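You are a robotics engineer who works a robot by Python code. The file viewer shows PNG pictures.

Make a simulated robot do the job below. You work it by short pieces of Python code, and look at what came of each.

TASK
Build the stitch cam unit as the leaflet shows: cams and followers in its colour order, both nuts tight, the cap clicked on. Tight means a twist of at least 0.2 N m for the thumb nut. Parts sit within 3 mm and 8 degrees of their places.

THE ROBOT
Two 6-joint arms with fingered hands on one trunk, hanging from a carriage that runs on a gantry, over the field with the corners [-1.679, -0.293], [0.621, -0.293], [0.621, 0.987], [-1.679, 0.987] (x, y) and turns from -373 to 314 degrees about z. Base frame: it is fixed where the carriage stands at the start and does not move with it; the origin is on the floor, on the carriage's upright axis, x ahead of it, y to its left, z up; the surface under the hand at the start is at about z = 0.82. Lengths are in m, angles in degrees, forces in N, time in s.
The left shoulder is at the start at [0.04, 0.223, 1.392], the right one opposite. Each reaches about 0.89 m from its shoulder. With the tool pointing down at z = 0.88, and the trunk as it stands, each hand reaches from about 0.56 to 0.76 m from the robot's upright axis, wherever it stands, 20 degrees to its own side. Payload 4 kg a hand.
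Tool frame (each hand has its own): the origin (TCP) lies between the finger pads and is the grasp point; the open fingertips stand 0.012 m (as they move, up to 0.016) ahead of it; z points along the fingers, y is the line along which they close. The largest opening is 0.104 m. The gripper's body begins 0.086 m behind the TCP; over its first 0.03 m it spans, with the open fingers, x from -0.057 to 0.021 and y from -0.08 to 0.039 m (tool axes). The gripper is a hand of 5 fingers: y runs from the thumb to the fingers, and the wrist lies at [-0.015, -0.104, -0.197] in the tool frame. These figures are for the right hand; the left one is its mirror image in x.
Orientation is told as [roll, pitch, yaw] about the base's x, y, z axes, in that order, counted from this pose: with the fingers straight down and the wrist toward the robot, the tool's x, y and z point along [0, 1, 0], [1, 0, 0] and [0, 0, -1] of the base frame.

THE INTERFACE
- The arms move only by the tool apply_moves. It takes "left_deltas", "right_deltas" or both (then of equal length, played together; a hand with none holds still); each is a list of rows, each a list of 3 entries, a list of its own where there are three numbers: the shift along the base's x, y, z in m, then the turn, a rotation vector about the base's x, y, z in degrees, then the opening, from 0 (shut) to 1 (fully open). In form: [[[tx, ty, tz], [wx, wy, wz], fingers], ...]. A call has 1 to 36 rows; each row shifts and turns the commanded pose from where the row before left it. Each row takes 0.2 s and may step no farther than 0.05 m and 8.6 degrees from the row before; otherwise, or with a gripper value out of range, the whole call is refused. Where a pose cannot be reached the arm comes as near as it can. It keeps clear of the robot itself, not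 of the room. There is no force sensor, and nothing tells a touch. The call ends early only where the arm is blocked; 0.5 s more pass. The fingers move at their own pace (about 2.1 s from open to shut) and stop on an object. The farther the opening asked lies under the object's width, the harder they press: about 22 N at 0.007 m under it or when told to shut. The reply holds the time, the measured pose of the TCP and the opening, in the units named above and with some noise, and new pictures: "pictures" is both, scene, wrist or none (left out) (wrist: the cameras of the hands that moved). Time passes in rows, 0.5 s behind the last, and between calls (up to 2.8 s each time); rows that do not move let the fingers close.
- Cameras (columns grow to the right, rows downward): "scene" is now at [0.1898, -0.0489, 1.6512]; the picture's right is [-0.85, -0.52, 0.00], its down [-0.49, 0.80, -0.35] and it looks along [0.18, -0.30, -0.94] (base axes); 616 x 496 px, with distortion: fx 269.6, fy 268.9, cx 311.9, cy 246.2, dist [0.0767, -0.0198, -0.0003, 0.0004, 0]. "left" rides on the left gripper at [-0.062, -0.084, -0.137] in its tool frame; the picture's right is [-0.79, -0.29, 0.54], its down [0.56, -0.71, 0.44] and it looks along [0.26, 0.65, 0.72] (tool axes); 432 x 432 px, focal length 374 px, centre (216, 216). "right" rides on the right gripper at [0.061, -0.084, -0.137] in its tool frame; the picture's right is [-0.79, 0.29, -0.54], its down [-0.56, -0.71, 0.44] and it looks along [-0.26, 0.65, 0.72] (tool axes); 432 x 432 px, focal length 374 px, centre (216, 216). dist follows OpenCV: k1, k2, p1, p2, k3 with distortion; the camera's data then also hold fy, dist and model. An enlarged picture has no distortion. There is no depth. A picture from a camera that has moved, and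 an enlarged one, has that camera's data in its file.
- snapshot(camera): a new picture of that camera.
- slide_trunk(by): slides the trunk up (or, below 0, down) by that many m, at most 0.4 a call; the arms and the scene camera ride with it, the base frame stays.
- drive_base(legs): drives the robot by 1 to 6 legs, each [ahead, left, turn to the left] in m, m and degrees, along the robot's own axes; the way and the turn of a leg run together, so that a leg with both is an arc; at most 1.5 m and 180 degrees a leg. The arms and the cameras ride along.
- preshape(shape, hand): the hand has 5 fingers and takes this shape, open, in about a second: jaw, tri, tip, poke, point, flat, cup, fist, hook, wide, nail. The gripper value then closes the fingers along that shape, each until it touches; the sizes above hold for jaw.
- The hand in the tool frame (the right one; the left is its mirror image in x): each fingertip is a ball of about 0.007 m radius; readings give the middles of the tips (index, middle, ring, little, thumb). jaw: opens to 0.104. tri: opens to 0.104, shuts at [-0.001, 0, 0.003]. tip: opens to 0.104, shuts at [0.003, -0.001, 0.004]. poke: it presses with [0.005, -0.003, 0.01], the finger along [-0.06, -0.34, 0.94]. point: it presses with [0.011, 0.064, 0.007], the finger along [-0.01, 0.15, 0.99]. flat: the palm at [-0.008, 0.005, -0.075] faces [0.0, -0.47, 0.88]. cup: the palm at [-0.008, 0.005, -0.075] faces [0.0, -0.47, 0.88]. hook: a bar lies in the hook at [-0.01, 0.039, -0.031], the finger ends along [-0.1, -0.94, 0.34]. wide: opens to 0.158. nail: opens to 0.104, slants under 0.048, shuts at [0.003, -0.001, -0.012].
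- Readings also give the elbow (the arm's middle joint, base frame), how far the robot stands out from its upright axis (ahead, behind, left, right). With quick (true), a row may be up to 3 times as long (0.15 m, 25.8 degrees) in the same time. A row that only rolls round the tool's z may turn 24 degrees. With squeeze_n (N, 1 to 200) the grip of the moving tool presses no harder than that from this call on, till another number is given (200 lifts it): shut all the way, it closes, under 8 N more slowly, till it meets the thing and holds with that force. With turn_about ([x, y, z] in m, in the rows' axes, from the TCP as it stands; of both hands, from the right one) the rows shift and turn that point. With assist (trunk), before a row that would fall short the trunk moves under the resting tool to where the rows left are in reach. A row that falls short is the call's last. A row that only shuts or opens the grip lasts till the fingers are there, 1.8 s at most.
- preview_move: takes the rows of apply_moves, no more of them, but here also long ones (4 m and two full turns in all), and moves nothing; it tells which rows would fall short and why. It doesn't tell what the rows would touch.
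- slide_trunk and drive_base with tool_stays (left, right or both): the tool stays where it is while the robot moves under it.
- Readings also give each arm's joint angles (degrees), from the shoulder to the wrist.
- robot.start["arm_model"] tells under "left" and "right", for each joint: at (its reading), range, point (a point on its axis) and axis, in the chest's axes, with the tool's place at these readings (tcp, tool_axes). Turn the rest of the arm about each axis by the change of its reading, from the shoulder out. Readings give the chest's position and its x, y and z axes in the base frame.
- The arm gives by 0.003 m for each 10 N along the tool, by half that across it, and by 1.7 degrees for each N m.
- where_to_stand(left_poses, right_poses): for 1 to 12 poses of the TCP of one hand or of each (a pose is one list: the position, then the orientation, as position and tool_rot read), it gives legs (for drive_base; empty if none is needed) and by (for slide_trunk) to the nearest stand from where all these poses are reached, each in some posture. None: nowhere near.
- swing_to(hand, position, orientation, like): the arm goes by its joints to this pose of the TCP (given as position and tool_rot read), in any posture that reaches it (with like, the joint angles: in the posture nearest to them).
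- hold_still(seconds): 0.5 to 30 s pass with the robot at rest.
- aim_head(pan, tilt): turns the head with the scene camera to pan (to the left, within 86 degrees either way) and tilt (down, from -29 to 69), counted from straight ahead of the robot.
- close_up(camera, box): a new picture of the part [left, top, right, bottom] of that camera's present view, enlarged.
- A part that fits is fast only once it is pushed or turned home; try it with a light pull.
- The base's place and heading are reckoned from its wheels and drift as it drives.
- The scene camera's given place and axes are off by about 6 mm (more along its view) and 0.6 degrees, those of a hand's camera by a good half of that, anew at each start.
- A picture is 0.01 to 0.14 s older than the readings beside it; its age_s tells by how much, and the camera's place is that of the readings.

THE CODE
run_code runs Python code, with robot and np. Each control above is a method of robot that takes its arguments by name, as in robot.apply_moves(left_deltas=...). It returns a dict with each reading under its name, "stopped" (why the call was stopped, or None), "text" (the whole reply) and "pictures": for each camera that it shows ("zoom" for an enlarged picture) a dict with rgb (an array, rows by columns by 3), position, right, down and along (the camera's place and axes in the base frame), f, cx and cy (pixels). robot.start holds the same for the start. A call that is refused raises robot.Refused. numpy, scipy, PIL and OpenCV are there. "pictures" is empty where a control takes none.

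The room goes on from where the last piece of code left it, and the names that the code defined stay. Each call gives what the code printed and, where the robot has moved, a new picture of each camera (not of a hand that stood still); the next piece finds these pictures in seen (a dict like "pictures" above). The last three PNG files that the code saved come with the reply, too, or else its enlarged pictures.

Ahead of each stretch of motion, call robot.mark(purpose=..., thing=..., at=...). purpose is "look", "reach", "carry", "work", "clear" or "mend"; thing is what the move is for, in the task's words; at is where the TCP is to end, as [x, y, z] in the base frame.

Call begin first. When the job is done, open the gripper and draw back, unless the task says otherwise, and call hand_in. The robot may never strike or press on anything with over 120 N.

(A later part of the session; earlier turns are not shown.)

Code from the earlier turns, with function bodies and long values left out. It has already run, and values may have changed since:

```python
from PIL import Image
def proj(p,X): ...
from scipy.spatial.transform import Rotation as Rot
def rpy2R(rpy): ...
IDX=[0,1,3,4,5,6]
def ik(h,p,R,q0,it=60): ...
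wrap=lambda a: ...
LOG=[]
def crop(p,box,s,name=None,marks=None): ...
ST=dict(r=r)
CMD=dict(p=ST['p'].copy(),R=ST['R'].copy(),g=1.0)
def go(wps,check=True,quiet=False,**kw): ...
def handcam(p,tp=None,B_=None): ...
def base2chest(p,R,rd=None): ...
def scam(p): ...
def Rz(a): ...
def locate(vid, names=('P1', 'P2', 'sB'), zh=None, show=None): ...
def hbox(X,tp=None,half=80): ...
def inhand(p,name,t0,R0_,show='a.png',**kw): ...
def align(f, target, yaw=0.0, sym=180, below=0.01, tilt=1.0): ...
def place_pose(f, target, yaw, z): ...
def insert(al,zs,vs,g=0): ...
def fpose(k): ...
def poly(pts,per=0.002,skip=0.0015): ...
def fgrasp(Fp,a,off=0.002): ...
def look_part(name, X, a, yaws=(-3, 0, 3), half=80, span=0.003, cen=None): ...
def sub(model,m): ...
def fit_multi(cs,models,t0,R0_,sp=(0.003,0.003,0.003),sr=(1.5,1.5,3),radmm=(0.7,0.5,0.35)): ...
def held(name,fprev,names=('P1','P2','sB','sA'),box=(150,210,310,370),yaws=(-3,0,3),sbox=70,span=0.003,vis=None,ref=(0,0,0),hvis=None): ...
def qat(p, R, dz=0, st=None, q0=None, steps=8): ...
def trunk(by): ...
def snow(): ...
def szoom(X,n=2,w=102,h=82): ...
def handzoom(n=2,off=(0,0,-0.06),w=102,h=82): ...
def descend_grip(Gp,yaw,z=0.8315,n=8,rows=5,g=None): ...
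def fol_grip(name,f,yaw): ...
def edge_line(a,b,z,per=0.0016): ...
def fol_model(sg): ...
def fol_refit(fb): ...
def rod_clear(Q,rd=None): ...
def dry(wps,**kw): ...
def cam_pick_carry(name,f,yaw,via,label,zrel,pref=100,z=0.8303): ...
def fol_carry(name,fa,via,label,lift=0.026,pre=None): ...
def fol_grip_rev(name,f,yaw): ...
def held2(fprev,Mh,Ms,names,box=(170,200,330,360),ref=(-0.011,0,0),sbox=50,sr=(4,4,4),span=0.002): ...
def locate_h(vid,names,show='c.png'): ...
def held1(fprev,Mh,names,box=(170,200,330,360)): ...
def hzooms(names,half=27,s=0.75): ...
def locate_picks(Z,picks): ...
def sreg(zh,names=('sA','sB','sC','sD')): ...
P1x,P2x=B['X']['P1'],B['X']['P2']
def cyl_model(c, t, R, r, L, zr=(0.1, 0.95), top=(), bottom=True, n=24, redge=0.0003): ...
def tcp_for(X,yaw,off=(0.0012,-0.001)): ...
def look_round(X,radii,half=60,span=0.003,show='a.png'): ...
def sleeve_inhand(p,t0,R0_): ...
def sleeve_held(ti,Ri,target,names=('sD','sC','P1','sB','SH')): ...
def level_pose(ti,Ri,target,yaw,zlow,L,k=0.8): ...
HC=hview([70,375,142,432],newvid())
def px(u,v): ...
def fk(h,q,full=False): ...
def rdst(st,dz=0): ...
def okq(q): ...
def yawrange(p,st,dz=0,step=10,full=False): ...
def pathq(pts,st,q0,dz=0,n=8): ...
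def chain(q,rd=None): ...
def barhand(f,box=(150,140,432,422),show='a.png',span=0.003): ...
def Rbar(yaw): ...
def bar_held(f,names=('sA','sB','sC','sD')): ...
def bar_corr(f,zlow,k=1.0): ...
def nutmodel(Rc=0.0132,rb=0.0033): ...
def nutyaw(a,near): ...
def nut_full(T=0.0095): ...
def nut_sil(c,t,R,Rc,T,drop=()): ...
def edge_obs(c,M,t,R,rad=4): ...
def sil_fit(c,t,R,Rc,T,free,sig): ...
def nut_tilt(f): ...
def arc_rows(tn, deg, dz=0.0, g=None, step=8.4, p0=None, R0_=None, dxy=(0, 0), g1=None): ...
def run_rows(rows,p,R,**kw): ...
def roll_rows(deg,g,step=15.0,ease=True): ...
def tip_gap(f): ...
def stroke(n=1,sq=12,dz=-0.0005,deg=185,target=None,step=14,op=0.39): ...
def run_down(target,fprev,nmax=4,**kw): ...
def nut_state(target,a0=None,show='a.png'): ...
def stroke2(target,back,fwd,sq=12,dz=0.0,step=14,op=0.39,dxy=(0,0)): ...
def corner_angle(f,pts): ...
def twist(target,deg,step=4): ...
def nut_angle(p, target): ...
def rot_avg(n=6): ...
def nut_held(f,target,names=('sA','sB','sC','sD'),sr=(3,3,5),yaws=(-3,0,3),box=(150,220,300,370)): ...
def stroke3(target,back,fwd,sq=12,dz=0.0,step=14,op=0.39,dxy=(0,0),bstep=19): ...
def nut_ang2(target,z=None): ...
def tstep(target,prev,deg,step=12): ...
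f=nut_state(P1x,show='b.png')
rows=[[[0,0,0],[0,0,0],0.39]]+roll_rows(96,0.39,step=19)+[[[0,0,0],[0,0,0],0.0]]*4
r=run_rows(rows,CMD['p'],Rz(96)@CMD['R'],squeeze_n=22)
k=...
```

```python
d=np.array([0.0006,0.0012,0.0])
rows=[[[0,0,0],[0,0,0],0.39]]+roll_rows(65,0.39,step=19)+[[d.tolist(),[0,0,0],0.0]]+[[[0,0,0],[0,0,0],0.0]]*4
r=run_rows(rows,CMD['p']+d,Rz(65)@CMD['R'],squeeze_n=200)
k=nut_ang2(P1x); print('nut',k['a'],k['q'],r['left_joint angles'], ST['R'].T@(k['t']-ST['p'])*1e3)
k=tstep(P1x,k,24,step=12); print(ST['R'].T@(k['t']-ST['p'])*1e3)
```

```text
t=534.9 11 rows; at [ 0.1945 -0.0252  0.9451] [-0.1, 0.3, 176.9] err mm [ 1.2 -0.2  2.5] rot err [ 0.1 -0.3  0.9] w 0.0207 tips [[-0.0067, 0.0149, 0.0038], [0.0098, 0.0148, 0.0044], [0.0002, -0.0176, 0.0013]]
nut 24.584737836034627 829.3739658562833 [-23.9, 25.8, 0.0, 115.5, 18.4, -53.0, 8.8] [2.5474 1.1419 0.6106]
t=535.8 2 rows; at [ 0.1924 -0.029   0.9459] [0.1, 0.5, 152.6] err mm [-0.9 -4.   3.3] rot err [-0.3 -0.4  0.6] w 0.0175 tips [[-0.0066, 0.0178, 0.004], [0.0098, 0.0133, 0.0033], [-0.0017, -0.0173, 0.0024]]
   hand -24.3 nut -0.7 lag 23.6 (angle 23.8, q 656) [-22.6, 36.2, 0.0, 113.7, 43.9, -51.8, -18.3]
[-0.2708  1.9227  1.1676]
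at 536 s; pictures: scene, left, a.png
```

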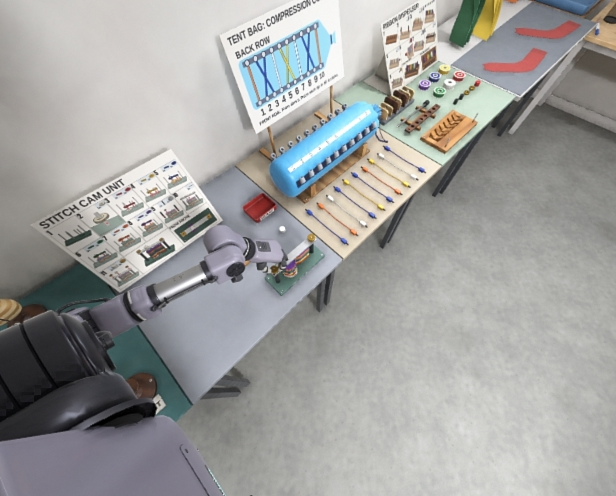

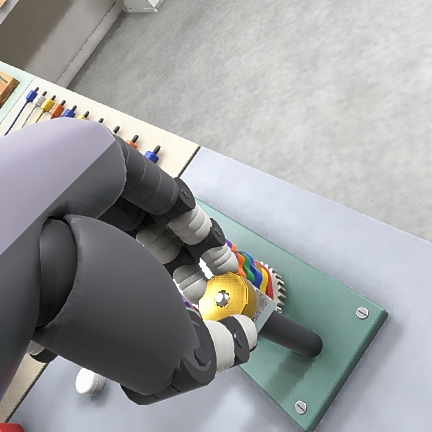

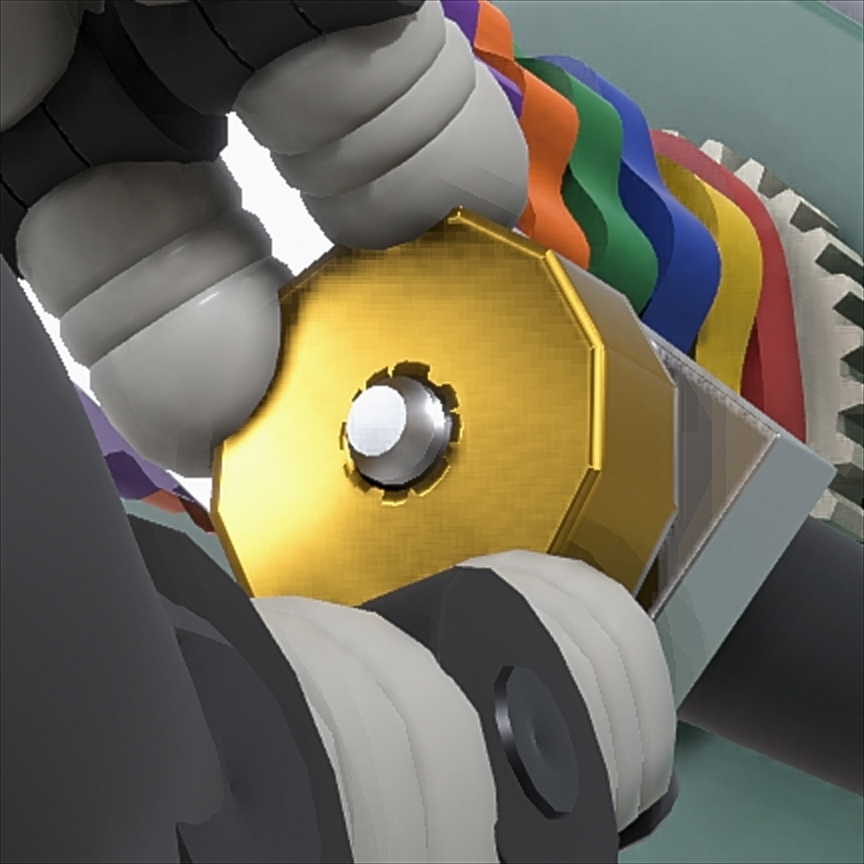

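```python
tx=CMD['R'][:,0]; e0=ST['p']-CMD['p']
rows,p_,R_=arc_rows(np.array([0,-0.012,0]),-21,step=7)
r=run_rows(rows,p_,R_); k2=nut_ang2(P1x); print('nut',k2['a'],k2['q'],'in tool',ST['R'].T@(k2['t']-ST['p'])*1e3,'hand off its aim (tool axes)',ST['R'].T@(ST['p']-CMD['p'])*1e3,r['left_joint angles']); crop(k2['pic'],[0,0,432,432],2,'a.png');
```

```text
t=537.0 3 rows; at [ 0.1921 -0.0286  0.946 ] [0.6, 0.0, 132.1] err mm [-4.  -7.   3.4] rot err [-0.4  0.4  1.1] w 0.0164 tips [[-0.0066, 0.0178, 0.004], [0.0099, 0.0124, 0.0032], [-0.0017, -0.0173, 0.0024]]
nut 14.102363210824086 645.8518351186643 in tool [-0.3795  1.1349  0.8743] hand off its aim (tool axes) [ 7.6728 -2.5496 -3.3631] [-18.2, 40.6, 0.0, 109.9, 62.2, -58.0, -43.4]
at 537 s; pictures: scene, left, a.png
```

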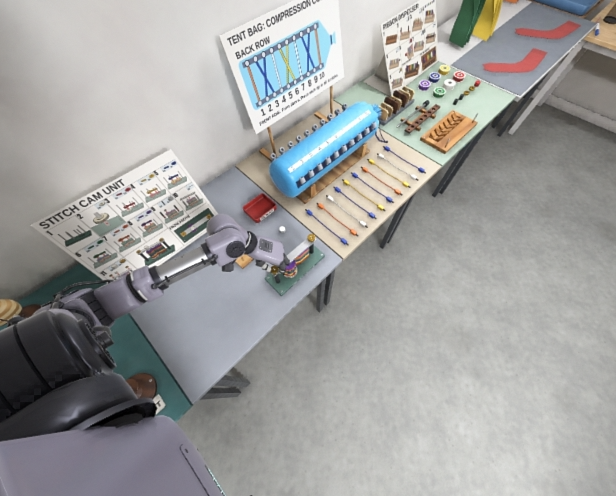

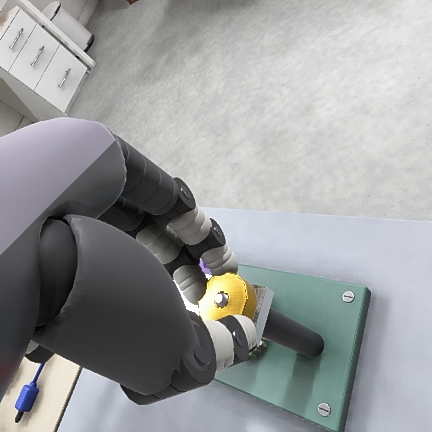

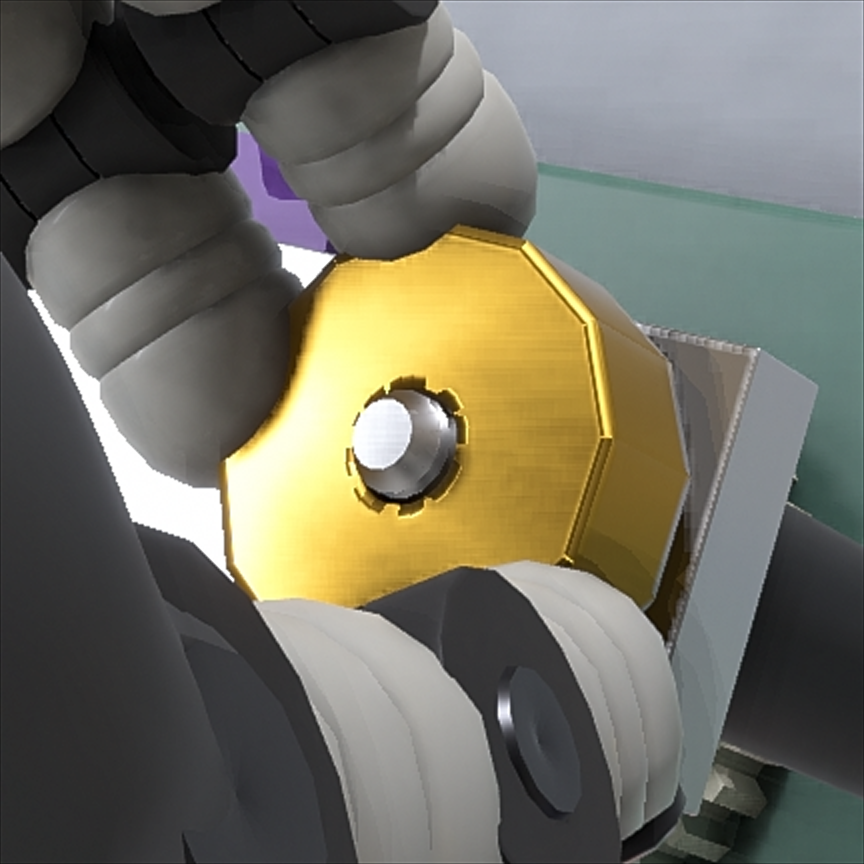

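```python
C1=np.r_[P1x[:2]+[0.0002,0.0002],CMD['p'][2]]   # where the aim would be with no side load
tn=CMD['R'].T@(C1-CMD['p']); print(tn*1e3)
rows,p_,R_=arc_rows(tn,-21,step=7)
r=run_rows(rows,p_,R_); k3=nut_ang2(P1x); print('nut',k3['a'],k3['q'],'in tool',ST['R'].T@(k3['t']-ST['p'])*1e3,'hand off its aim (tool axes)',ST['R'].T@(ST['p']-CMD['p'])*1e3,r['left_joint angles']); crop(k3['pic'],[0,0,432,432],2,'a.png')
qc,_=ik('left',*base2chest(CMD['p'],CMD['R']),np.array(r['left_joint angles'],float)); print('joint give',(np.array(r['left_joint angles'])-qc).round(2))
```

```text
[ 5.0881 -1.9913  0.    ]
t=538.1 3 rows; at [ 0.1928 -0.0285  0.9447] [0.5, 0.1, 111.7] err mm [-4.8 -5.7  2.1] rot err [-0.3  0.4  1.7] w 0.0157 tips [[-0.0068, 0.0157, 0.0039], [0.0101, 0.0125, 0.0043], [-0.0021, -0.0174, 0.0021]]
nut 29.858626733472043 676.2862338249703 in tool [-1.1923  0.5591 -0.1205] hand off its aim (tool axes) [ 6.6014 -3.4998 -2.0796] [-10.8, 40.3, 0.0, 103.8, 72.4, -72.2, -65.6]
joint give [-0.08  0.97  0.   -0.04  0.23  1.45  1.23]
at 538 s; pictures: scene, left, a.png
```

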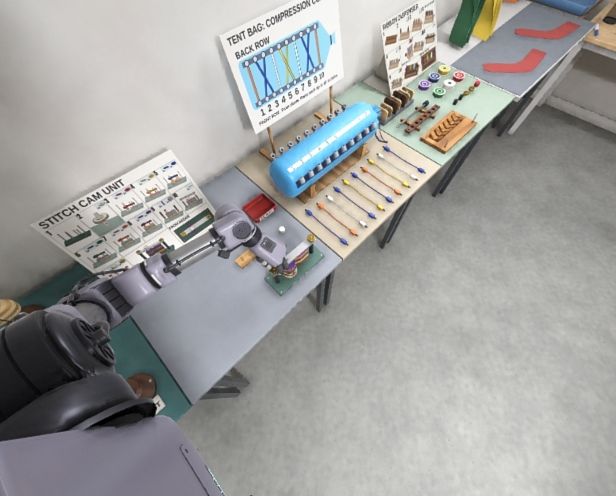

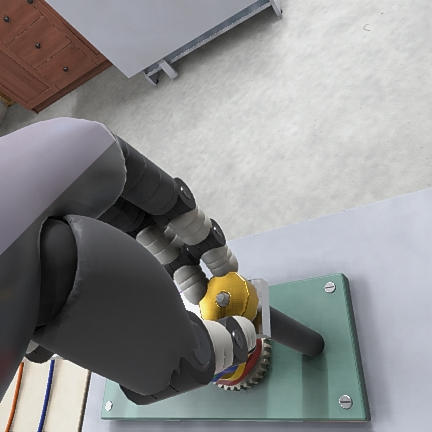

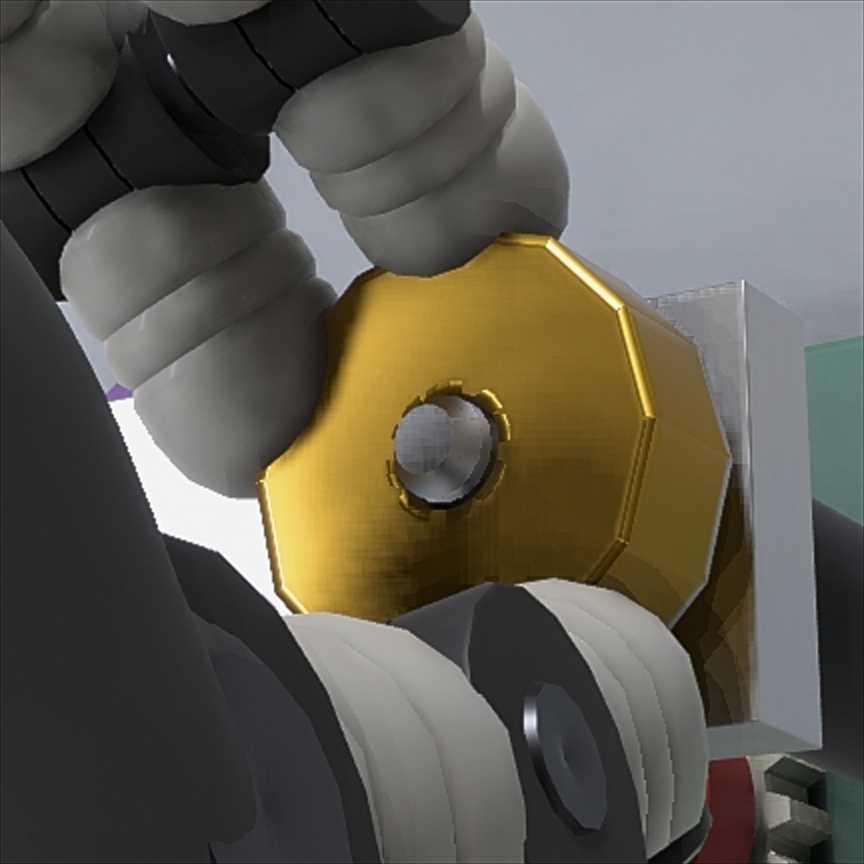

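```python
c0=np.array([0.1927,-0.0262,0.9426])
cmds={514.2:(c0,255),515.0:(c0,231),515.9:(c0,207),516.7:(c0,183),517.5:(c0,159),518.4:(c0,135),519.3:(c0,111),520.0:(c0,93),520.7:(c0,75),526.0:(c0,171),527.1:(c0,159),528.2:(c0,147),529.3:(c0,135),530.2:(c0,123),531.2:(c0,111),534.9:(c0+d,176),535.8:(c0+d,152),537.0:(np.array([0.1921,-0.0286,0.946])-np.array([-4,-7,3.4])*1e-3,131),538.1:(CMD['p'],110)}
for rd in LOG[-22:]:
    key=min(cmds,key=lambda t:abs(t-rd['clock']))
    if abs(key-rd['clock'])>0.15: continue
    pc_,yw=cmds[key]; qr=np.array(rd['left_joint angles'],float); qc,_=ik('left',*base2chest(pc_,rpy2R([0,0,yw]),rd),qr)
    pf,Rf=fk('left',qr); pr_,Rr=base2chest(np.array(rd['left_position']),rpy2R(rd['left_tool_rot']),rd)
    print(key,yw,'give',(qr-qc)[IDX].round(2),'reading-fk yaw %.2f'%np.degrees(Rot.from_matrix(Rr@Rf.T).as_rotvec())[2],'chest',rd['chest position'],rd['robot x, y, heading'])
```

```text
514.2 255 give [ 0.3   0.36  0.08  0.46 -0.72  0.61] reading-fk yaw -0.03 chest [0.5501, 0.3429, 1.4636] [0.5538, 0.3437, -179.2]
515.0 231 give [ 0.43  0.08 -0.06 -0.12 -0.83  0.64] reading-fk yaw 0.09 chest [0.5502, 0.343, 1.4636] [0.5538, 0.3437, -179.2]
515.9 207 give [-0.01  0.24  0.24  0.15 -0.26  0.81] reading-fk yaw 0.10 chest [0.5502, 0.3431, 1.4636] [0.5538, 0.3437, -179.2]
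516.7 183 give [ 0.36 -0.17  0.13 -0.41 -0.99  0.96] reading-fk yaw 0.05 chest [0.5503, 0.3433, 1.4636] [0.5539, 0.3438, -179.2]
517.5 159 give [ 0.09  0.02  0.32 -0.65 -0.7   1.23] reading-fk yaw -0.01 chest [0.5504, 0.3434, 1.4636] [0.5539, 0.3438, -179.2]
518.4 135 give [-0.26  0.12  0.5  -0.66  0.04  1.28] reading-fk yaw -0.06 chest [0.5505, 0.3432, 1.4636] [0.5539, 0.3437, -179.2]
519.3 111 give [-0.41  0.55  0.43  0.24  0.31  1.05] reading-fk yaw 0.06 chest [0.5506, 0.3431, 1.4636] [0.5539, 0.3437, -179.2]
520.0 93 give [-0.56  0.71  0.57  0.6   0.65  0.92] reading-fk yaw 0.09 chest [0.5504, 0.343, 1.4636] [0.5538, 0.3437, -179.2]
520.7 75 give [-0.39  0.55  0.5   0.5   0.49  1.35] reading-fk yaw 0.01 chest [0.5504, 0.343, 1.4637] [0.5539, 0.3437, -179.2]
526.0 171 give [ 0.1   0.08  0.33 -0.44 -0.62  1.28] reading-fk yaw -0.05 chest [0.5503, 0.3431, 1.4636] [0.5539, 0.3437, -179.2]
527.1 159 give [-0.1   0.4   0.29 -0.36 -0.22  1.79] reading-fk yaw -0.08 chest [0.5502, 0.3429, 1.4636] [0.5539, 0.3437, -179.2]
528.2 147 give [-0.13  0.54  0.32 -0.09  0.08  1.39] reading-fk yaw 0.05 chest [0.5502, 0.3429, 1.4636] [0.5539, 0.3437, -179.2]
529.3 135 give [-0.41  0.5   0.47 -0.2   0.64  1.57] reading-fk yaw 0.05 chest [0.5503, 0.3429, 1.4636] [0.5539, 0.3437, -179.2]
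530.2 123 give [-0.33  0.55  0.38  0.04  0.56  1.33] reading-fk yaw -0.06 chest [0.5504, 0.3429, 1.4636] [0.5539, 0.3437, -179.2]
531.2 111 give [-0.01  0.25  0.22 -0.36  0.53  1.52] reading-fk yaw -0.02 chest [0.55, 0.3428, 1.4636] [0.5538, 0.3437, -179.2]
534.9 176 give [ 0.12  0.28  0.2  -0.22 -0.67  1.23] reading-fk yaw 0.06 chest [0.5503, 0.343, 1.4636] [0.5539, 0.3437, -179.2]
535.8 152 give [ 0.05  0.73  0.02 -0.12 -0.17  1.13] reading-fk yaw 0.03 chest [0.55, 0.3425, 1.4636] [0.5538, 0.3437, -179.2]
537.0 131 give [-0.28  1.19  0.03 -0.09  1.32  1.18] reading-fk yaw 0.00 chest [0.5512, 0.342, 1.464] [0.5538, 0.3437, -179.2]
538.1 110 give [-0.08  0.97 -0.04  0.23  1.45  1.23] reading-fk yaw 0.08 chest [0.5509, 0.3423, 1.464] [0.5538, 0.3437, -179.2]
at 538 s; pictures: none, as the robot has not moved
```

```python
def side_step(target,C,deg,prev):
    tn=CMD['R'].T@(np.r_[C[:2],CMD['p'][2]]-CMD['p']); y0=ST['r']['left_tool_rot'][2]
    r=run_rows(*arc_rows(tn,-deg,step=7)); k=nut_ang2(target); dy=wrap(r['left_tool_rot'][2]-y0); k['turn']=-((prev['a']-k['a']+3)%30-3)
    print('   hand %.1f nut %.1f (angle %.1f q %.0f)'%(dy,k['turn'],k['a'],k['q']),'nut in tool',(ST['R'].T@(k['t']-ST['p'])*1e3).round(1),'off aim',(ST['R'].T@(ST['p']-CMD['p'])*1e3).round(1),r['robot x, y, heading']); crop(k['pic'],[0,0,432,432],2,'a.png'); return k
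k4=side_step(P1x,C1,17,k3)
if k4['turn']<-3: k5=side_step(P1x,C1,17,k4)
```

```text
t=539.1 3 rows; at [ 0.1996 -0.0259  0.9438] [-0.1, 0.2, 94.1] err mm [ 1.1 -1.7  1.2] rot err [-0.2 -0.1  1.1] w 0.0159 tips [[-0.0061, 0.0115, 0.0031], [0.0103, 0.0158, 0.0049], [0.0017, -0.0178, 0.0028]]
   hand -17.6 nut -4.1 (angle 25.7 q 680) nut in tool [ 6.2 -0.8 -1. ] off aim [-1.  -1.8 -1.2] [0.554, 0.3437, -179.2]
t=540.1 3 rows; at [ 0.2035 -0.0296  0.9437] [-0.1, 0.1, 76.6] err mm [ 4.6 -3.9  1.1] rot err [-0.1 -0.1  0.6] w 0.0169 tips [[-0.0063, 0.0088, 0.001], [0.0103, 0.0158, 0.0049], [0.0005, -0.0157, 0.002]]
   hand -17.5 nut -0.5 (angle 25.2 q 359) nut in tool [ 9.1 -0.1 -1.1] off aim [-5.3 -2.7 -1.1] [0.5539, 0.3437, -179.2]
at 540 s; pictures: scene, left, a.png
```

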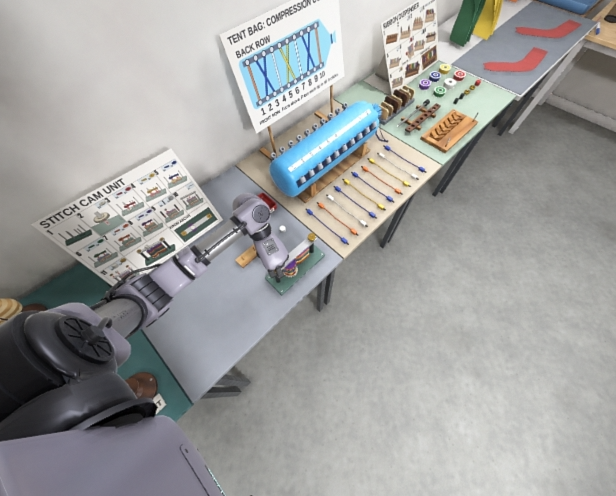

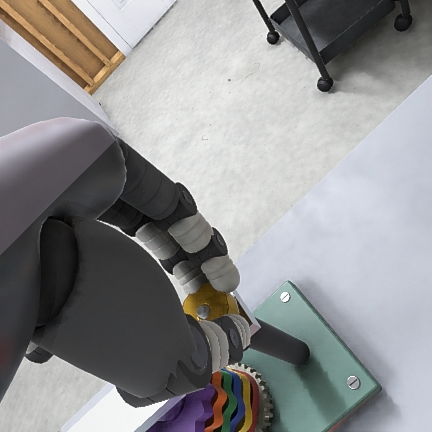

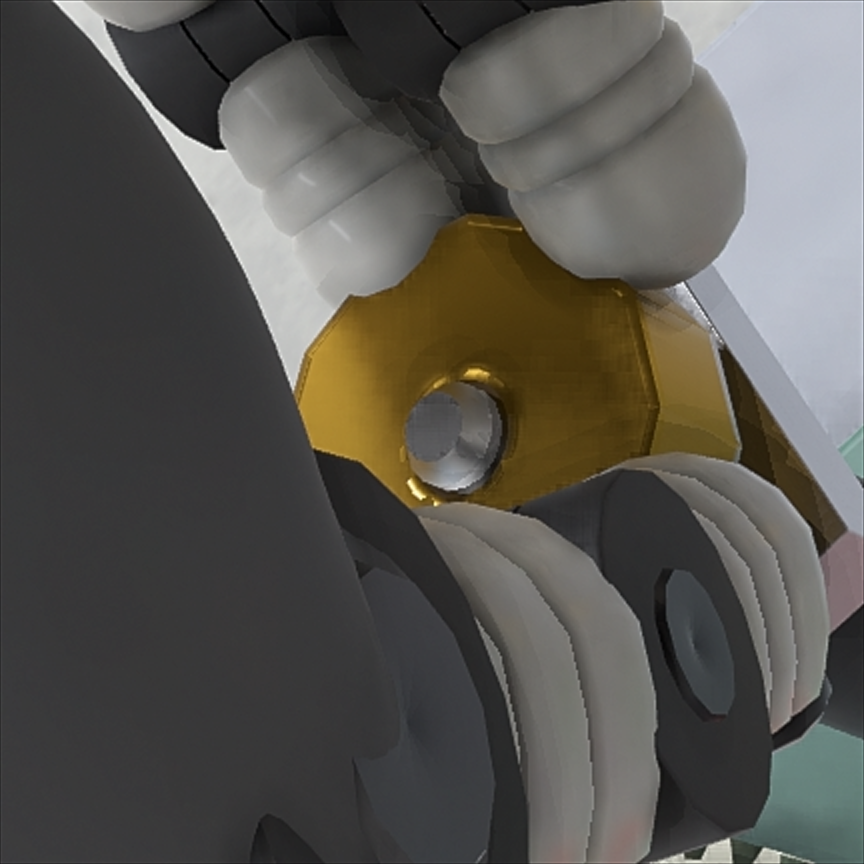

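```python
robot.mark(purpose="clear",thing="thumb nut",at=[0.193,-0.026,0.975])
r=run_rows([[[0,0,0],[0,0,0],0.42]],CMD['p'],CMD['R'])
kA=nut_ang2(P1x); print('nut 1 free',kA['a'],kA['q']); f=nut_state(P1x,show='b.png'); print(tip_gap(f))
C2=np.r_[P2x[:2]+[-0.0002,0.0005],0.9426]; G=C2-rpy2R([0,0,200])@[0.0015,0,0]
wp=[(np.r_[CMD['p'][:2],0.972],80,0.42),((0.06,-0.03,0.975),180,0.40),((G[0],G[1],0.968),200,0.39),(G,200,0.39)]
kw=dict(vmax=[0.015,0.04,0.03,0.010],qmax=8,wmax=8.3,blend=0.01); dry(wp,**kw)
robot.mark(purpose="reach",thing="thumb nut",at=[G[0],G[1],0.944])
r=go(wp,**kw); ST['nutz']=0.9443
k=nut_ang2(P2x); print('nut 2',k['a'],k['q'],ST['R'].T@(k['t']-ST['p'])*1e3); crop(k['pic'],[0,0,432,432],2,'a.png');
```

```text
t=541.6 1 rows; at [ 0.1993 -0.0264  0.9453] [-0.1, 0.2, 76.6] err mm [ 0.4 -0.7  2.7] rot err [-0.2 -0.   0.6] w 0.0431 tips [[-0.0079, 0.0292, 0.0045], [0.0099, 0.0292, 0.0039], [-0.0001, -0.0301, 0.0033]]
nut 1 free 26.715904550076957 1082.3709344637793
nut seen off [-1.04  1.52 -0.64] angle 25.9 inl 0.62
0.0019500000000000134
20 rows; q min [  -4.    8.    0.   87.   -5. -102.  -97.] max [  8.  39.   0. 104.  75. -60.  22.] end [  8.   8.   0.  87.  -5. -60.  22.] ik err 0.0000 rod [0.203 0.203 0.3   0.509 0.5   0.453]
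   every row is in reach
t=546.0 20 rows; at [ 0.026  -0.0255  0.9433] [-0.1, 0.3, -159.3] err mm [-0.5 -0.6  0.7] w 0.041 q [8.1, 8.5, 0.0, 86.7, -4.9, -60.4, 22.6] chest [0.5524, 0.3432, 1.4631]
nut 2 19.63981579617666 1392.280767341893 [ 3.3833  1.5118 -0.4492]
at 546 s; pictures: scene, left, b.png, a.png
```

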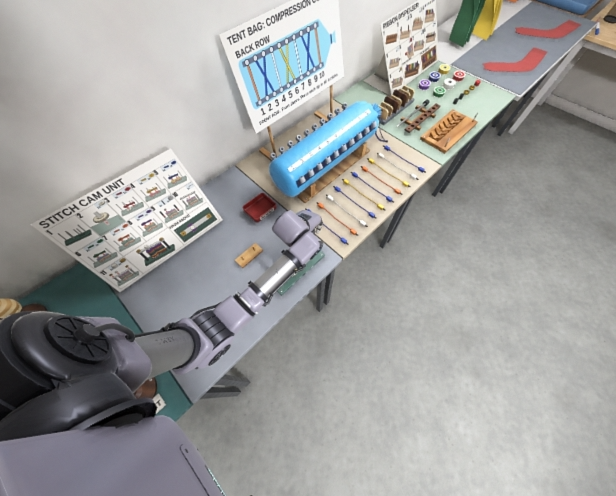

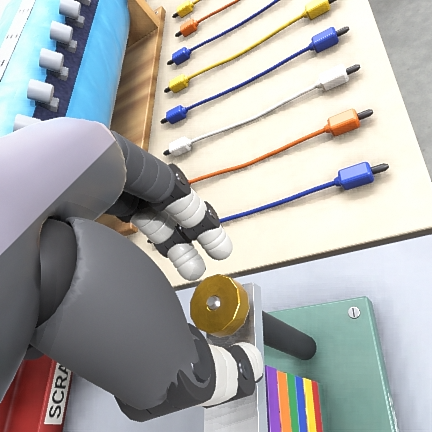

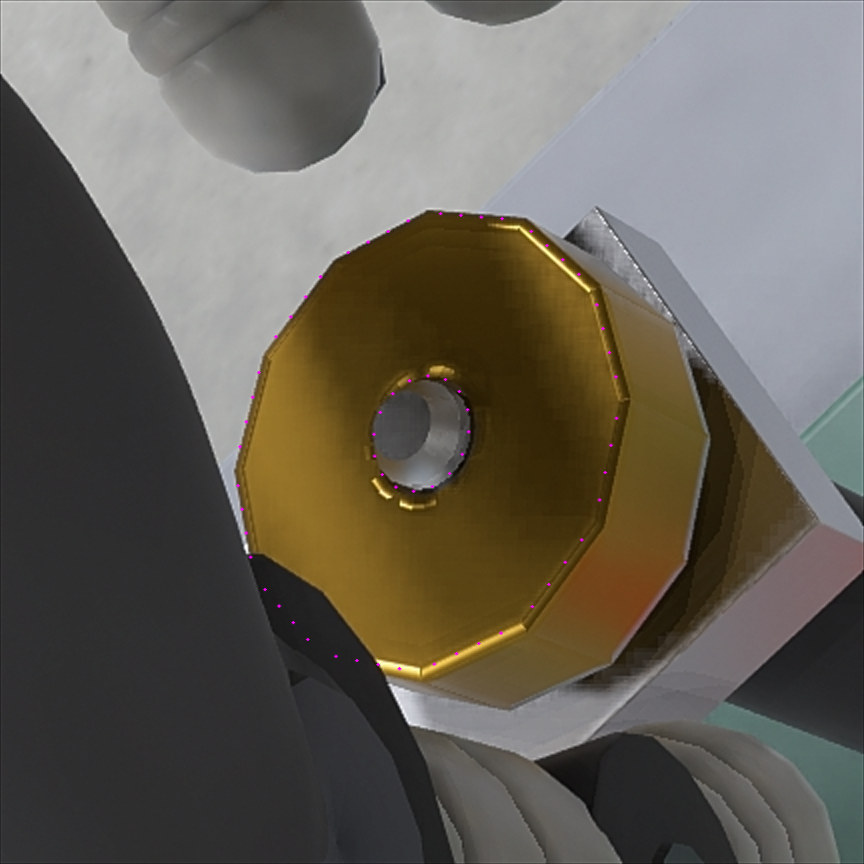

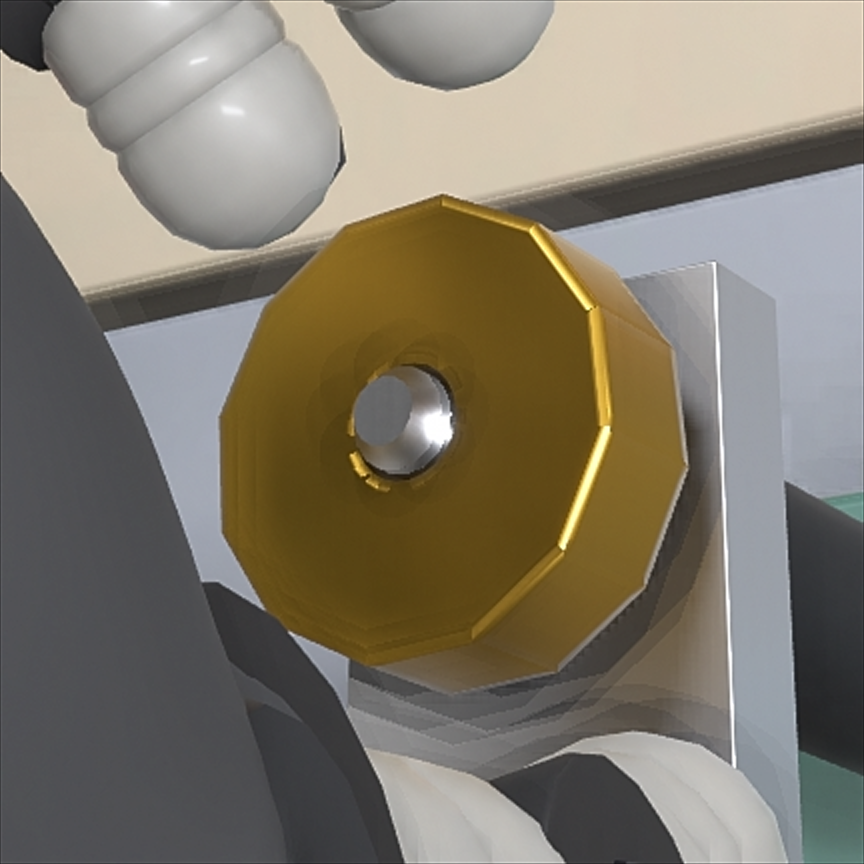

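```python
robot.mark(purpose="work",thing="thumb nut",at=[G[0],G[1],0.944])
r=run_rows([[[0,0,0.0004],[0,0,0],0.0]]+[[[0,0,0],[0,0,0],0.0]]*4,CMD['p']+[0,0,0.0004],CMD['R'])
m0=nut_ang2(P2x); print(m0['a'],ST['R'].T@(m0['t']-ST['p'])*1e3)
def pivot_step(target,tn,deg,prev):
    y0=ST['r']['left_tool_rot'][2]; r=run_rows(*arc_rows(np.array(tn,float),-deg,step=7)); k=nut_ang2(target); dy=wrap(r['left_tool_rot'][2]-y0); k['turn']=-((prev['a']-k['a']+3)%30-3)
    print('   hand %.1f nut %.1f (angle %.1f q %.0f)'%(dy,k['turn'],k['a'],k['q']),'nut in tool',(ST['R'].T@(k['t']-ST['p'])*1e3).round(1),'off aim',(ST['R'].T@(ST['p']-CMD['p'])*1e3).round(1)); crop(k['pic'],[0,0,432,432],2,'a.png'); return k
m1=pivot_step(P2x,[0.002,0,0],21,m0)
m2=pivot_step(P2x,[0.001,-0.010,0],21,m1)
```

```text
t=548.4 5 rows; at [ 0.0283 -0.0266  0.9443] [0.0, 0.2, -159.4] err mm [ 1.8 -1.7  1.3] rot err [ 0.1 -0.2  0.6] w 0.0181 tips [[-0.0077, 0.017, 0.0041], [0.0101, 0.0147, 0.0038], [-0.0004, -0.0179, 0.0031]]
19.862579330266673 [2.364  1.6661 0.4238]
t=549.5 3 rows; at [ 0.028  -0.0283  0.9441] [-0.2, 0.1, -180.0] err mm [ 0.8 -3.6  1.1] rot err [ 0.2 -0.1  1. ] w 0.0177 tips [[-0.0071, 0.0158, 0.0027], [0.0098, 0.0133, 0.0044], [-0.0051, -0.0177, 0.0036]]
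   hand -20.6 nut -0.6 (angle 19.2 q 660) nut in tool [-0.   1.5 -0. ] off aim [ 3.6 -0.8 -1.1]
t=550.6 3 rows; at [ 0.0291 -0.0199  0.9443] [0.1, 0.3, 158.8] err mm [0.8 1.3 1.3] rot err [-0.2 -0.2  0.8] w 0.0162 tips [[-0.006, 0.0113, 0.0025], [0.0102, 0.0157, 0.0046], [-0.0032, -0.0153, 0.0015]]
   hand -21.2 nut -0.5 (angle 18.7 q 517) nut in tool [ 6.8 -0.8  0.2] off aim [-1.5 -0.2 -1.3]
at 551 s; pictures: scene, left, a.png
```

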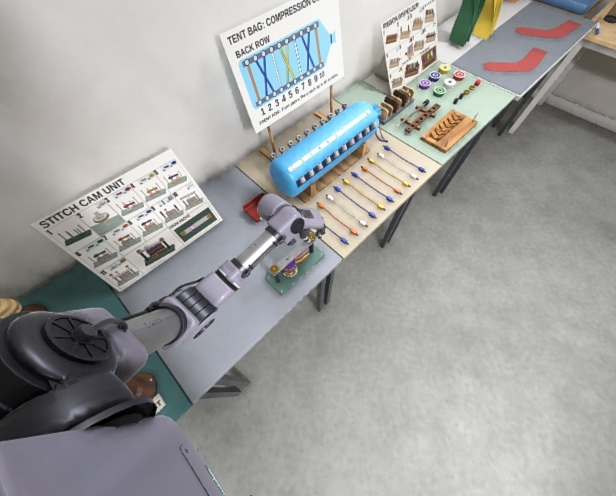

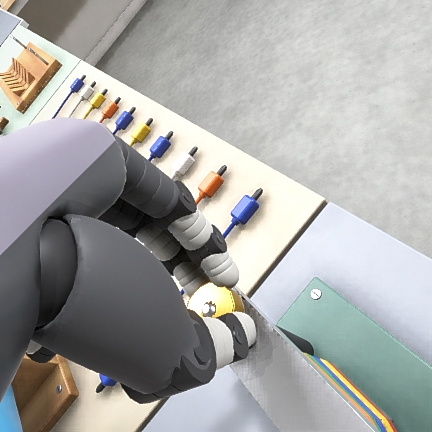

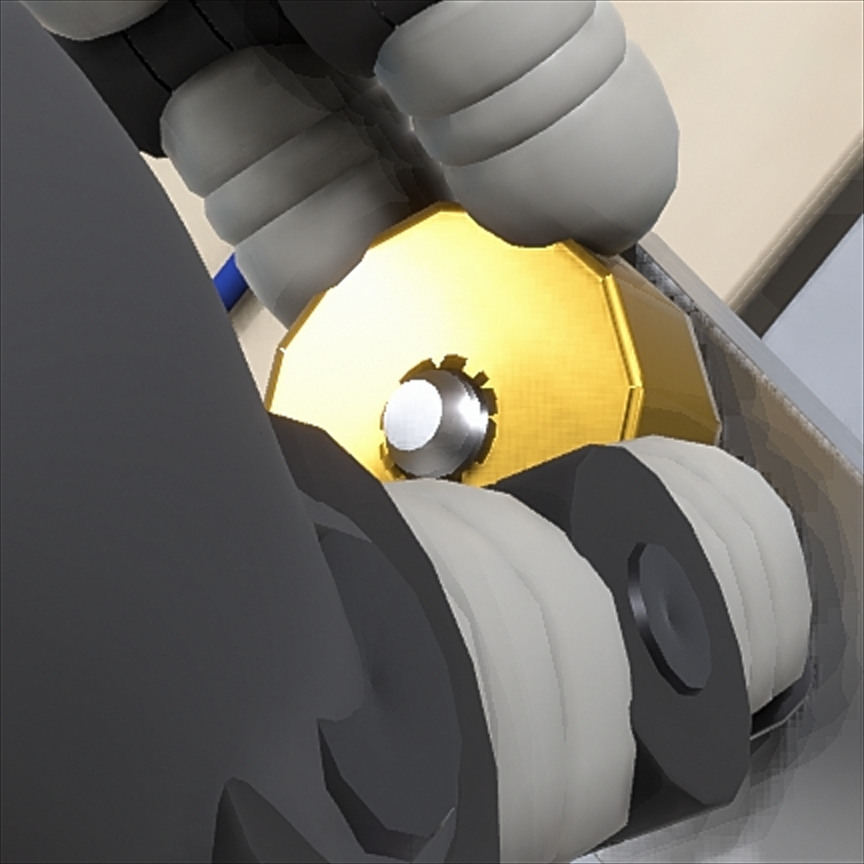

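```python
robot.mark(purpose="clear",thing="thumb nut",at=[0.028,-0.022,0.972])
r=run_rows([[[0,0,0],[0,0,0],0.42]],CMD['p'],CMD['R'])
kB=nut_ang2(P2x); print('nut 2 free',kB['a'],kB['q'])
C1=np.r_[P1x[:2]+[-0.0008,0.0005],0.9416]; G=C1-rpy2R([0,0,118])@[0.002,0,0]
wp=[(np.r_[CMD['p'][:2],0.972],157,0.42),((G[0]-0.02,G[1],0.975),122,0.40),((G[0],G[1],0.966),118,0.39),(G,118,0.39)]
kw=dict(vmax=[0.015,0.04,0.03,0.010],qmax=8,wmax=8.3,blend=0.01); dry(wp,**kw)
robot.mark(purpose="reach",thing="thumb nut",at=[G[0],G[1],0.9435])
r=go(wp,**kw); ST['nutz']=0.9443
k=nut_ang2(P1x); print('nut 1',k['a'],k['q'],ST['R'].T@(k['t']-ST['p'])*1e3); crop(k['pic'],[0,0,432,432],2,'a.png');
```

```text
t=552.2 1 rows; at [ 0.0279 -0.0218  0.9457] [0.0, 0.4, 158.7] err mm [-0.4 -0.6  2.7] rot err [-0.1 -0.4  0.7] w 0.0437 tips [[-0.0079, 0.0282, 0.0041], [0.0093, 0.0287, 0.0044], [-0.0003, -0.0301, 0.0033]]
nut 2 free 19.57213011314822 1136.6993441727402
11 rows; q min [-14.  19.   0.  87.  35. -69. -59.] max [ 10.  44.   0. 109.  72. -63. -25.] end [-13.  40.   0. 105.  70. -68. -59.] ik err 0.0000 rod [0.182 0.182 0.265 0.464 0.473 0.41 ]
   every row is in reach
t=554.9 11 rows; at [ 0.1956 -0.0255  0.9426] [-0.4, 0.3, 119.0] err mm [ 1.3 -0.3  1. ] w 0.0404 q [-13.1, 40.5, 0.0, 105.7, 70.0, -67.5, -58.0] chest [0.5524, 0.3432, 1.4631]
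nut 1 26.25263579369637 1246.535292495659 [ 2.8234 -0.6009 -1.403 ]
at 555 s; pictures: scene, left, a.png
```

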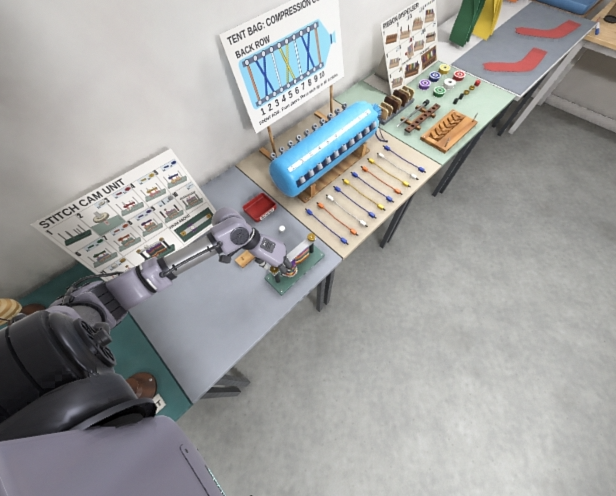

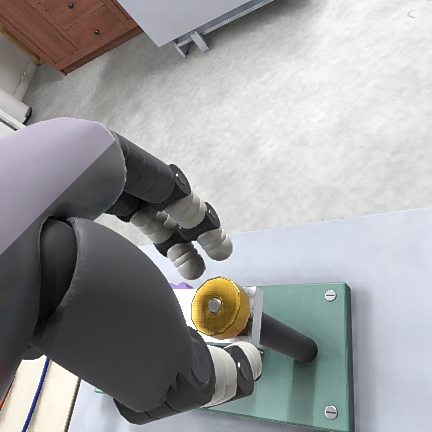

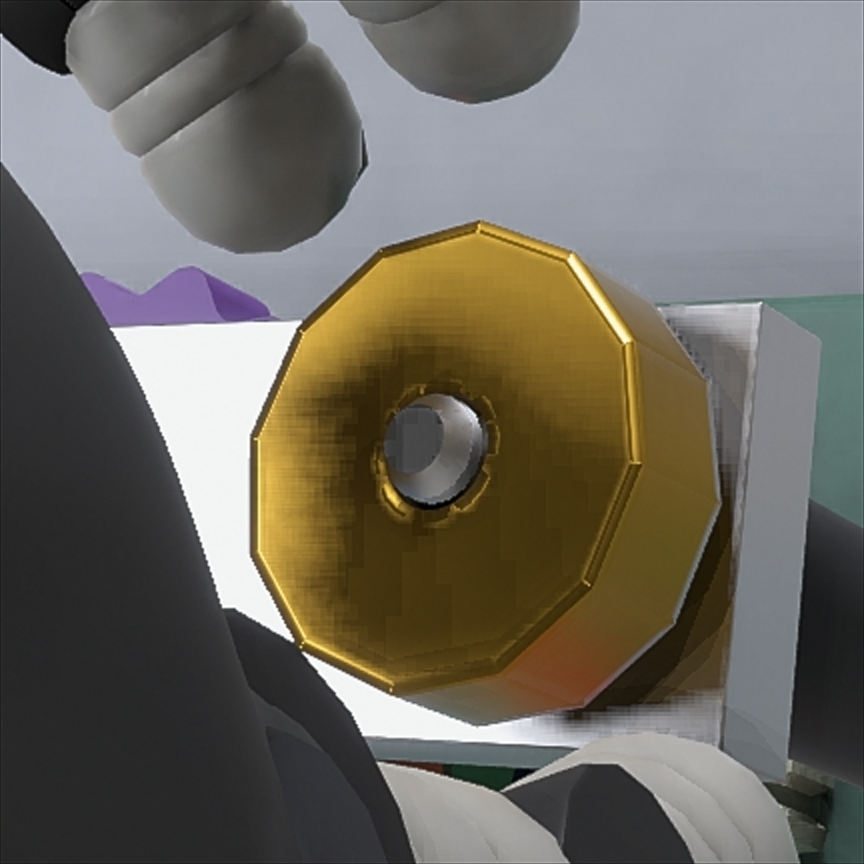

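```python
robot.mark(purpose="work",thing="thumb nut",at=[G[0],G[1],0.9435])
r=run_rows([[[0,0,0],[0,0,0],0.0]]*5,CMD['p'],CMD['R'])
m0=nut_ang2(P1x); print(m0['a'],ST['R'].T@(m0['t']-ST['p'])*1e3)
m1=pivot_step(P1x,[0.002,0,0],21,m0)
```

```text
t=557.0 5 rows; at [ 0.1974 -0.0269  0.9435] [-0.5, 0.4, 118.9] err mm [ 3.1 -1.7  1.9] rot err [-0.1 -0.6  0.9] w 0.0176 tips [[-0.0075, 0.0146, 0.0039], [0.0103, 0.0165, 0.0029], [-0.0001, -0.0163, 0.0032]]
25.998975452935653 [ 3.757   1.9675 -0.3336]
t=558.1 3 rows; at [ 0.1948 -0.0266  0.9424] [-0.3, 0.3, 98.0] err mm [ 0.3 -0.7  0.8] rot err [-0.3 -0.3  1. ] w 0.0173 tips [[-0.0075, 0.0146, 0.0039], [0.0107, 0.0144, 0.0019], [-0.0034, -0.0161, 0.0036]]
   hand -20.9 nut -0.1 (angle 25.9 q 501) nut in tool [ 2.4  0.8 -1.8] off aim [-0.2 -0.8 -0.8]
at 558 s; pictures: scene, left, a.png
```

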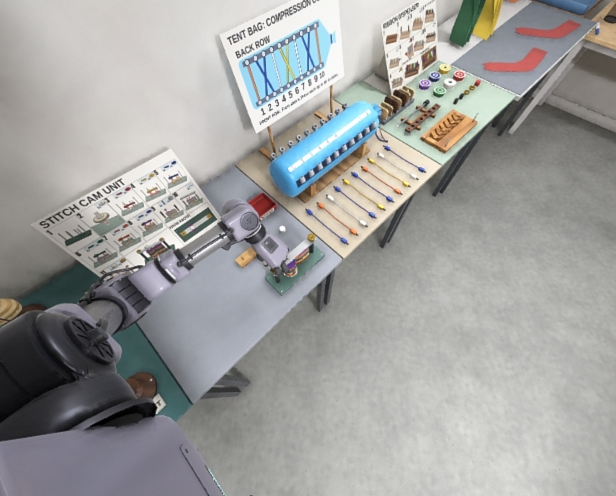

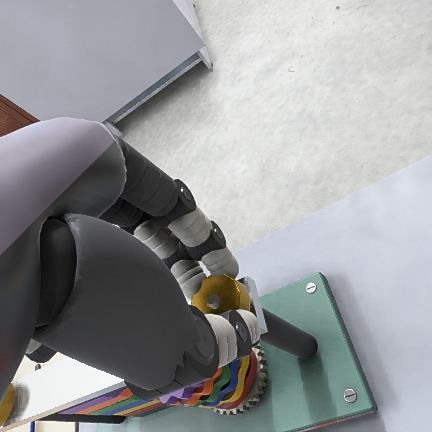

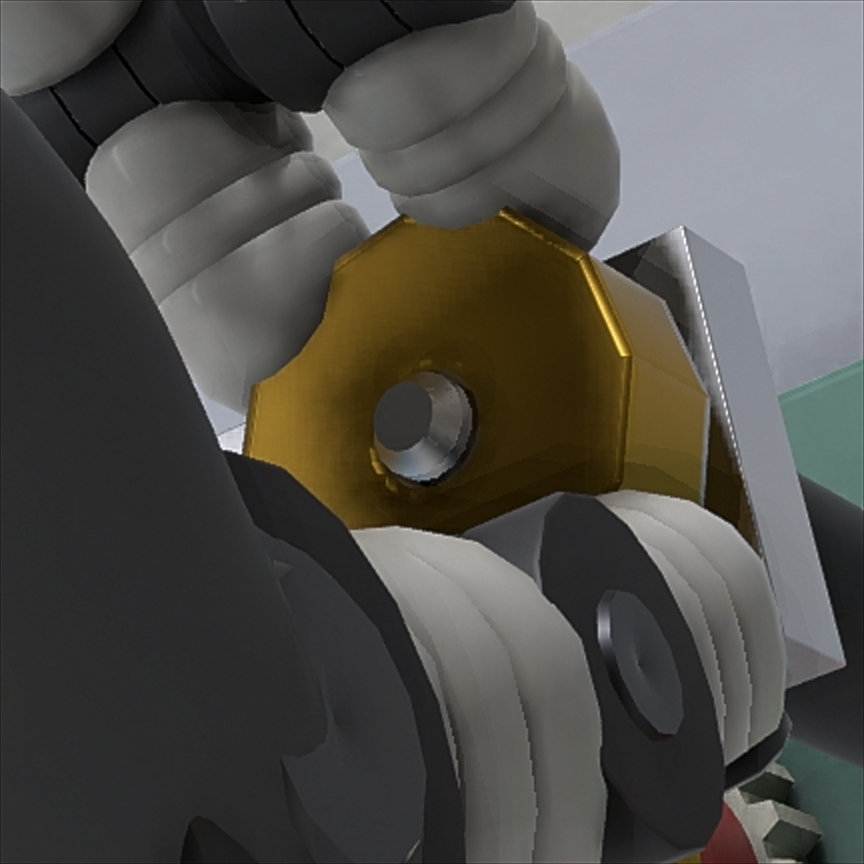

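```python
m2=pivot_step(P1x,[0.002,0.001,0],21,m1)
```

```text
t=559.2 3 rows; at [ 0.2009 -0.0295  0.9419] [-1.0, 0.4, 77.0] err mm [ 6.8 -2.9  0.3] rot err [-0.6 -0.9  1. ] w 0.0166 tips [[-0.0056, 0.0108, 0.0033], [0.009, 0.0169, 0.0031], [-0.0026, -0.013, 0.002]]
   hand -21.0 nut -0.1 (angle 25.8 q 301) nut in tool [ 7.4  1.1 -2.5] off aim [-7.3 -1.3 -0.2]
at 559 s; pictures: scene, left, a.png
```

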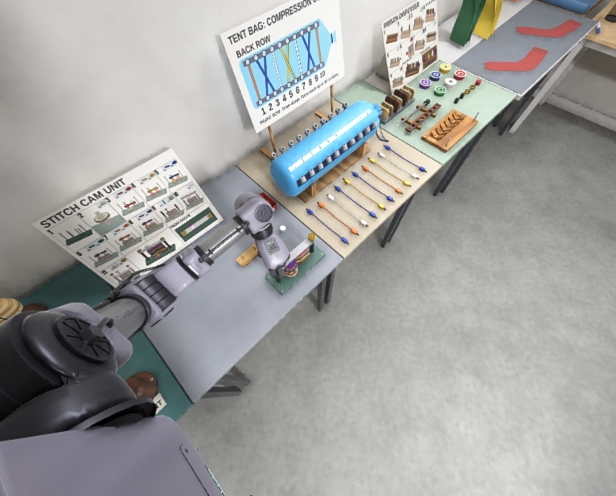

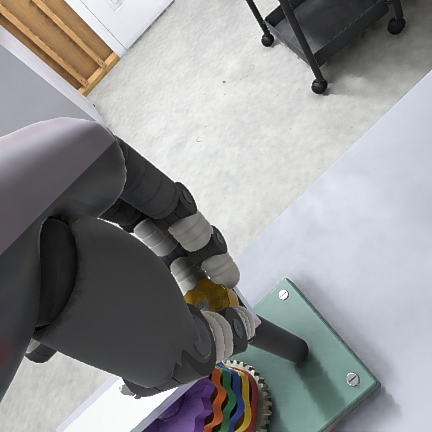

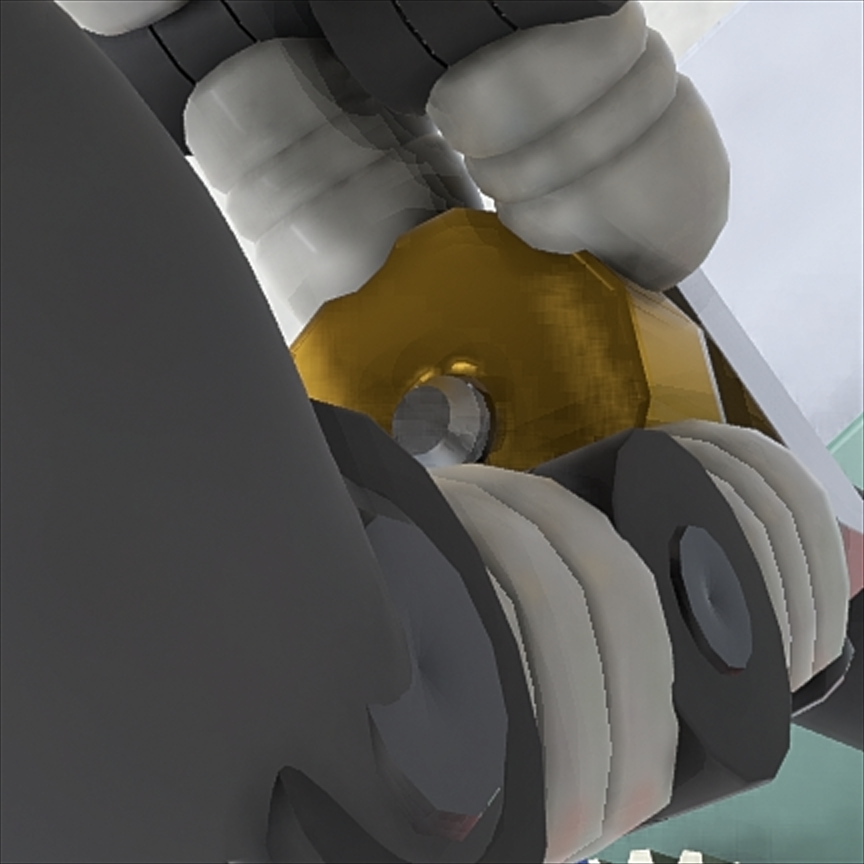

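```python
robot.mark(purpose="clear",thing="thumb nut",at=[0.194,-0.026,0.975])
r=run_rows([[[0,0,0],[0,0,0],0.42]],CMD['p'],CMD['R'])
kA=nut_ang2(P1x); print('nut 1 free',kA['a'],kA['q'])
zc=szoom(np.array([0.039,-0.18,0.83]),3); cc=scam(zc); ch=handcam(HC)
def ring(X,rr,z): th=np.linspace(0,2*np.pi,36); return np.c_[X[0]+rr*np.cos(th),X[1]+rr*np.sin(th),z+0*th]
Xc=np.array([0.039,-0.1805]); mk=np.r_[ring(Xc,0.011,0.8207),ring(Xc,0.011,0.8337),ring(Xc,0.009,0.8357)]
u,v=proj(cc,np.r_[Xc,0.828]).round()
Image.fromarray(np.hstack([crop(cc,[u-36,v-36,u+36,v+36],12,marks=proj(cc,mk)),crop(ch,[0,0,432,432],2,marks=proj(ch,mk))])).save('a.png')
```

```text
t=560.9 1 rows; at [ 0.1952 -0.0268  0.9433] [-0.4, 0.4, 76.6] err mm [ 1.1 -0.2  1.7] rot err [-0.5 -0.3  0.6] w 0.0443 tips [[-0.0082, 0.0288, 0.0042], [0.0102, 0.0289, 0.0043], [0.0, -0.0302, 0.0029]]
nut 1 free 26.264502887115363 1193.7988407550158
at 561 s; pictures: scene, left, a.png
```

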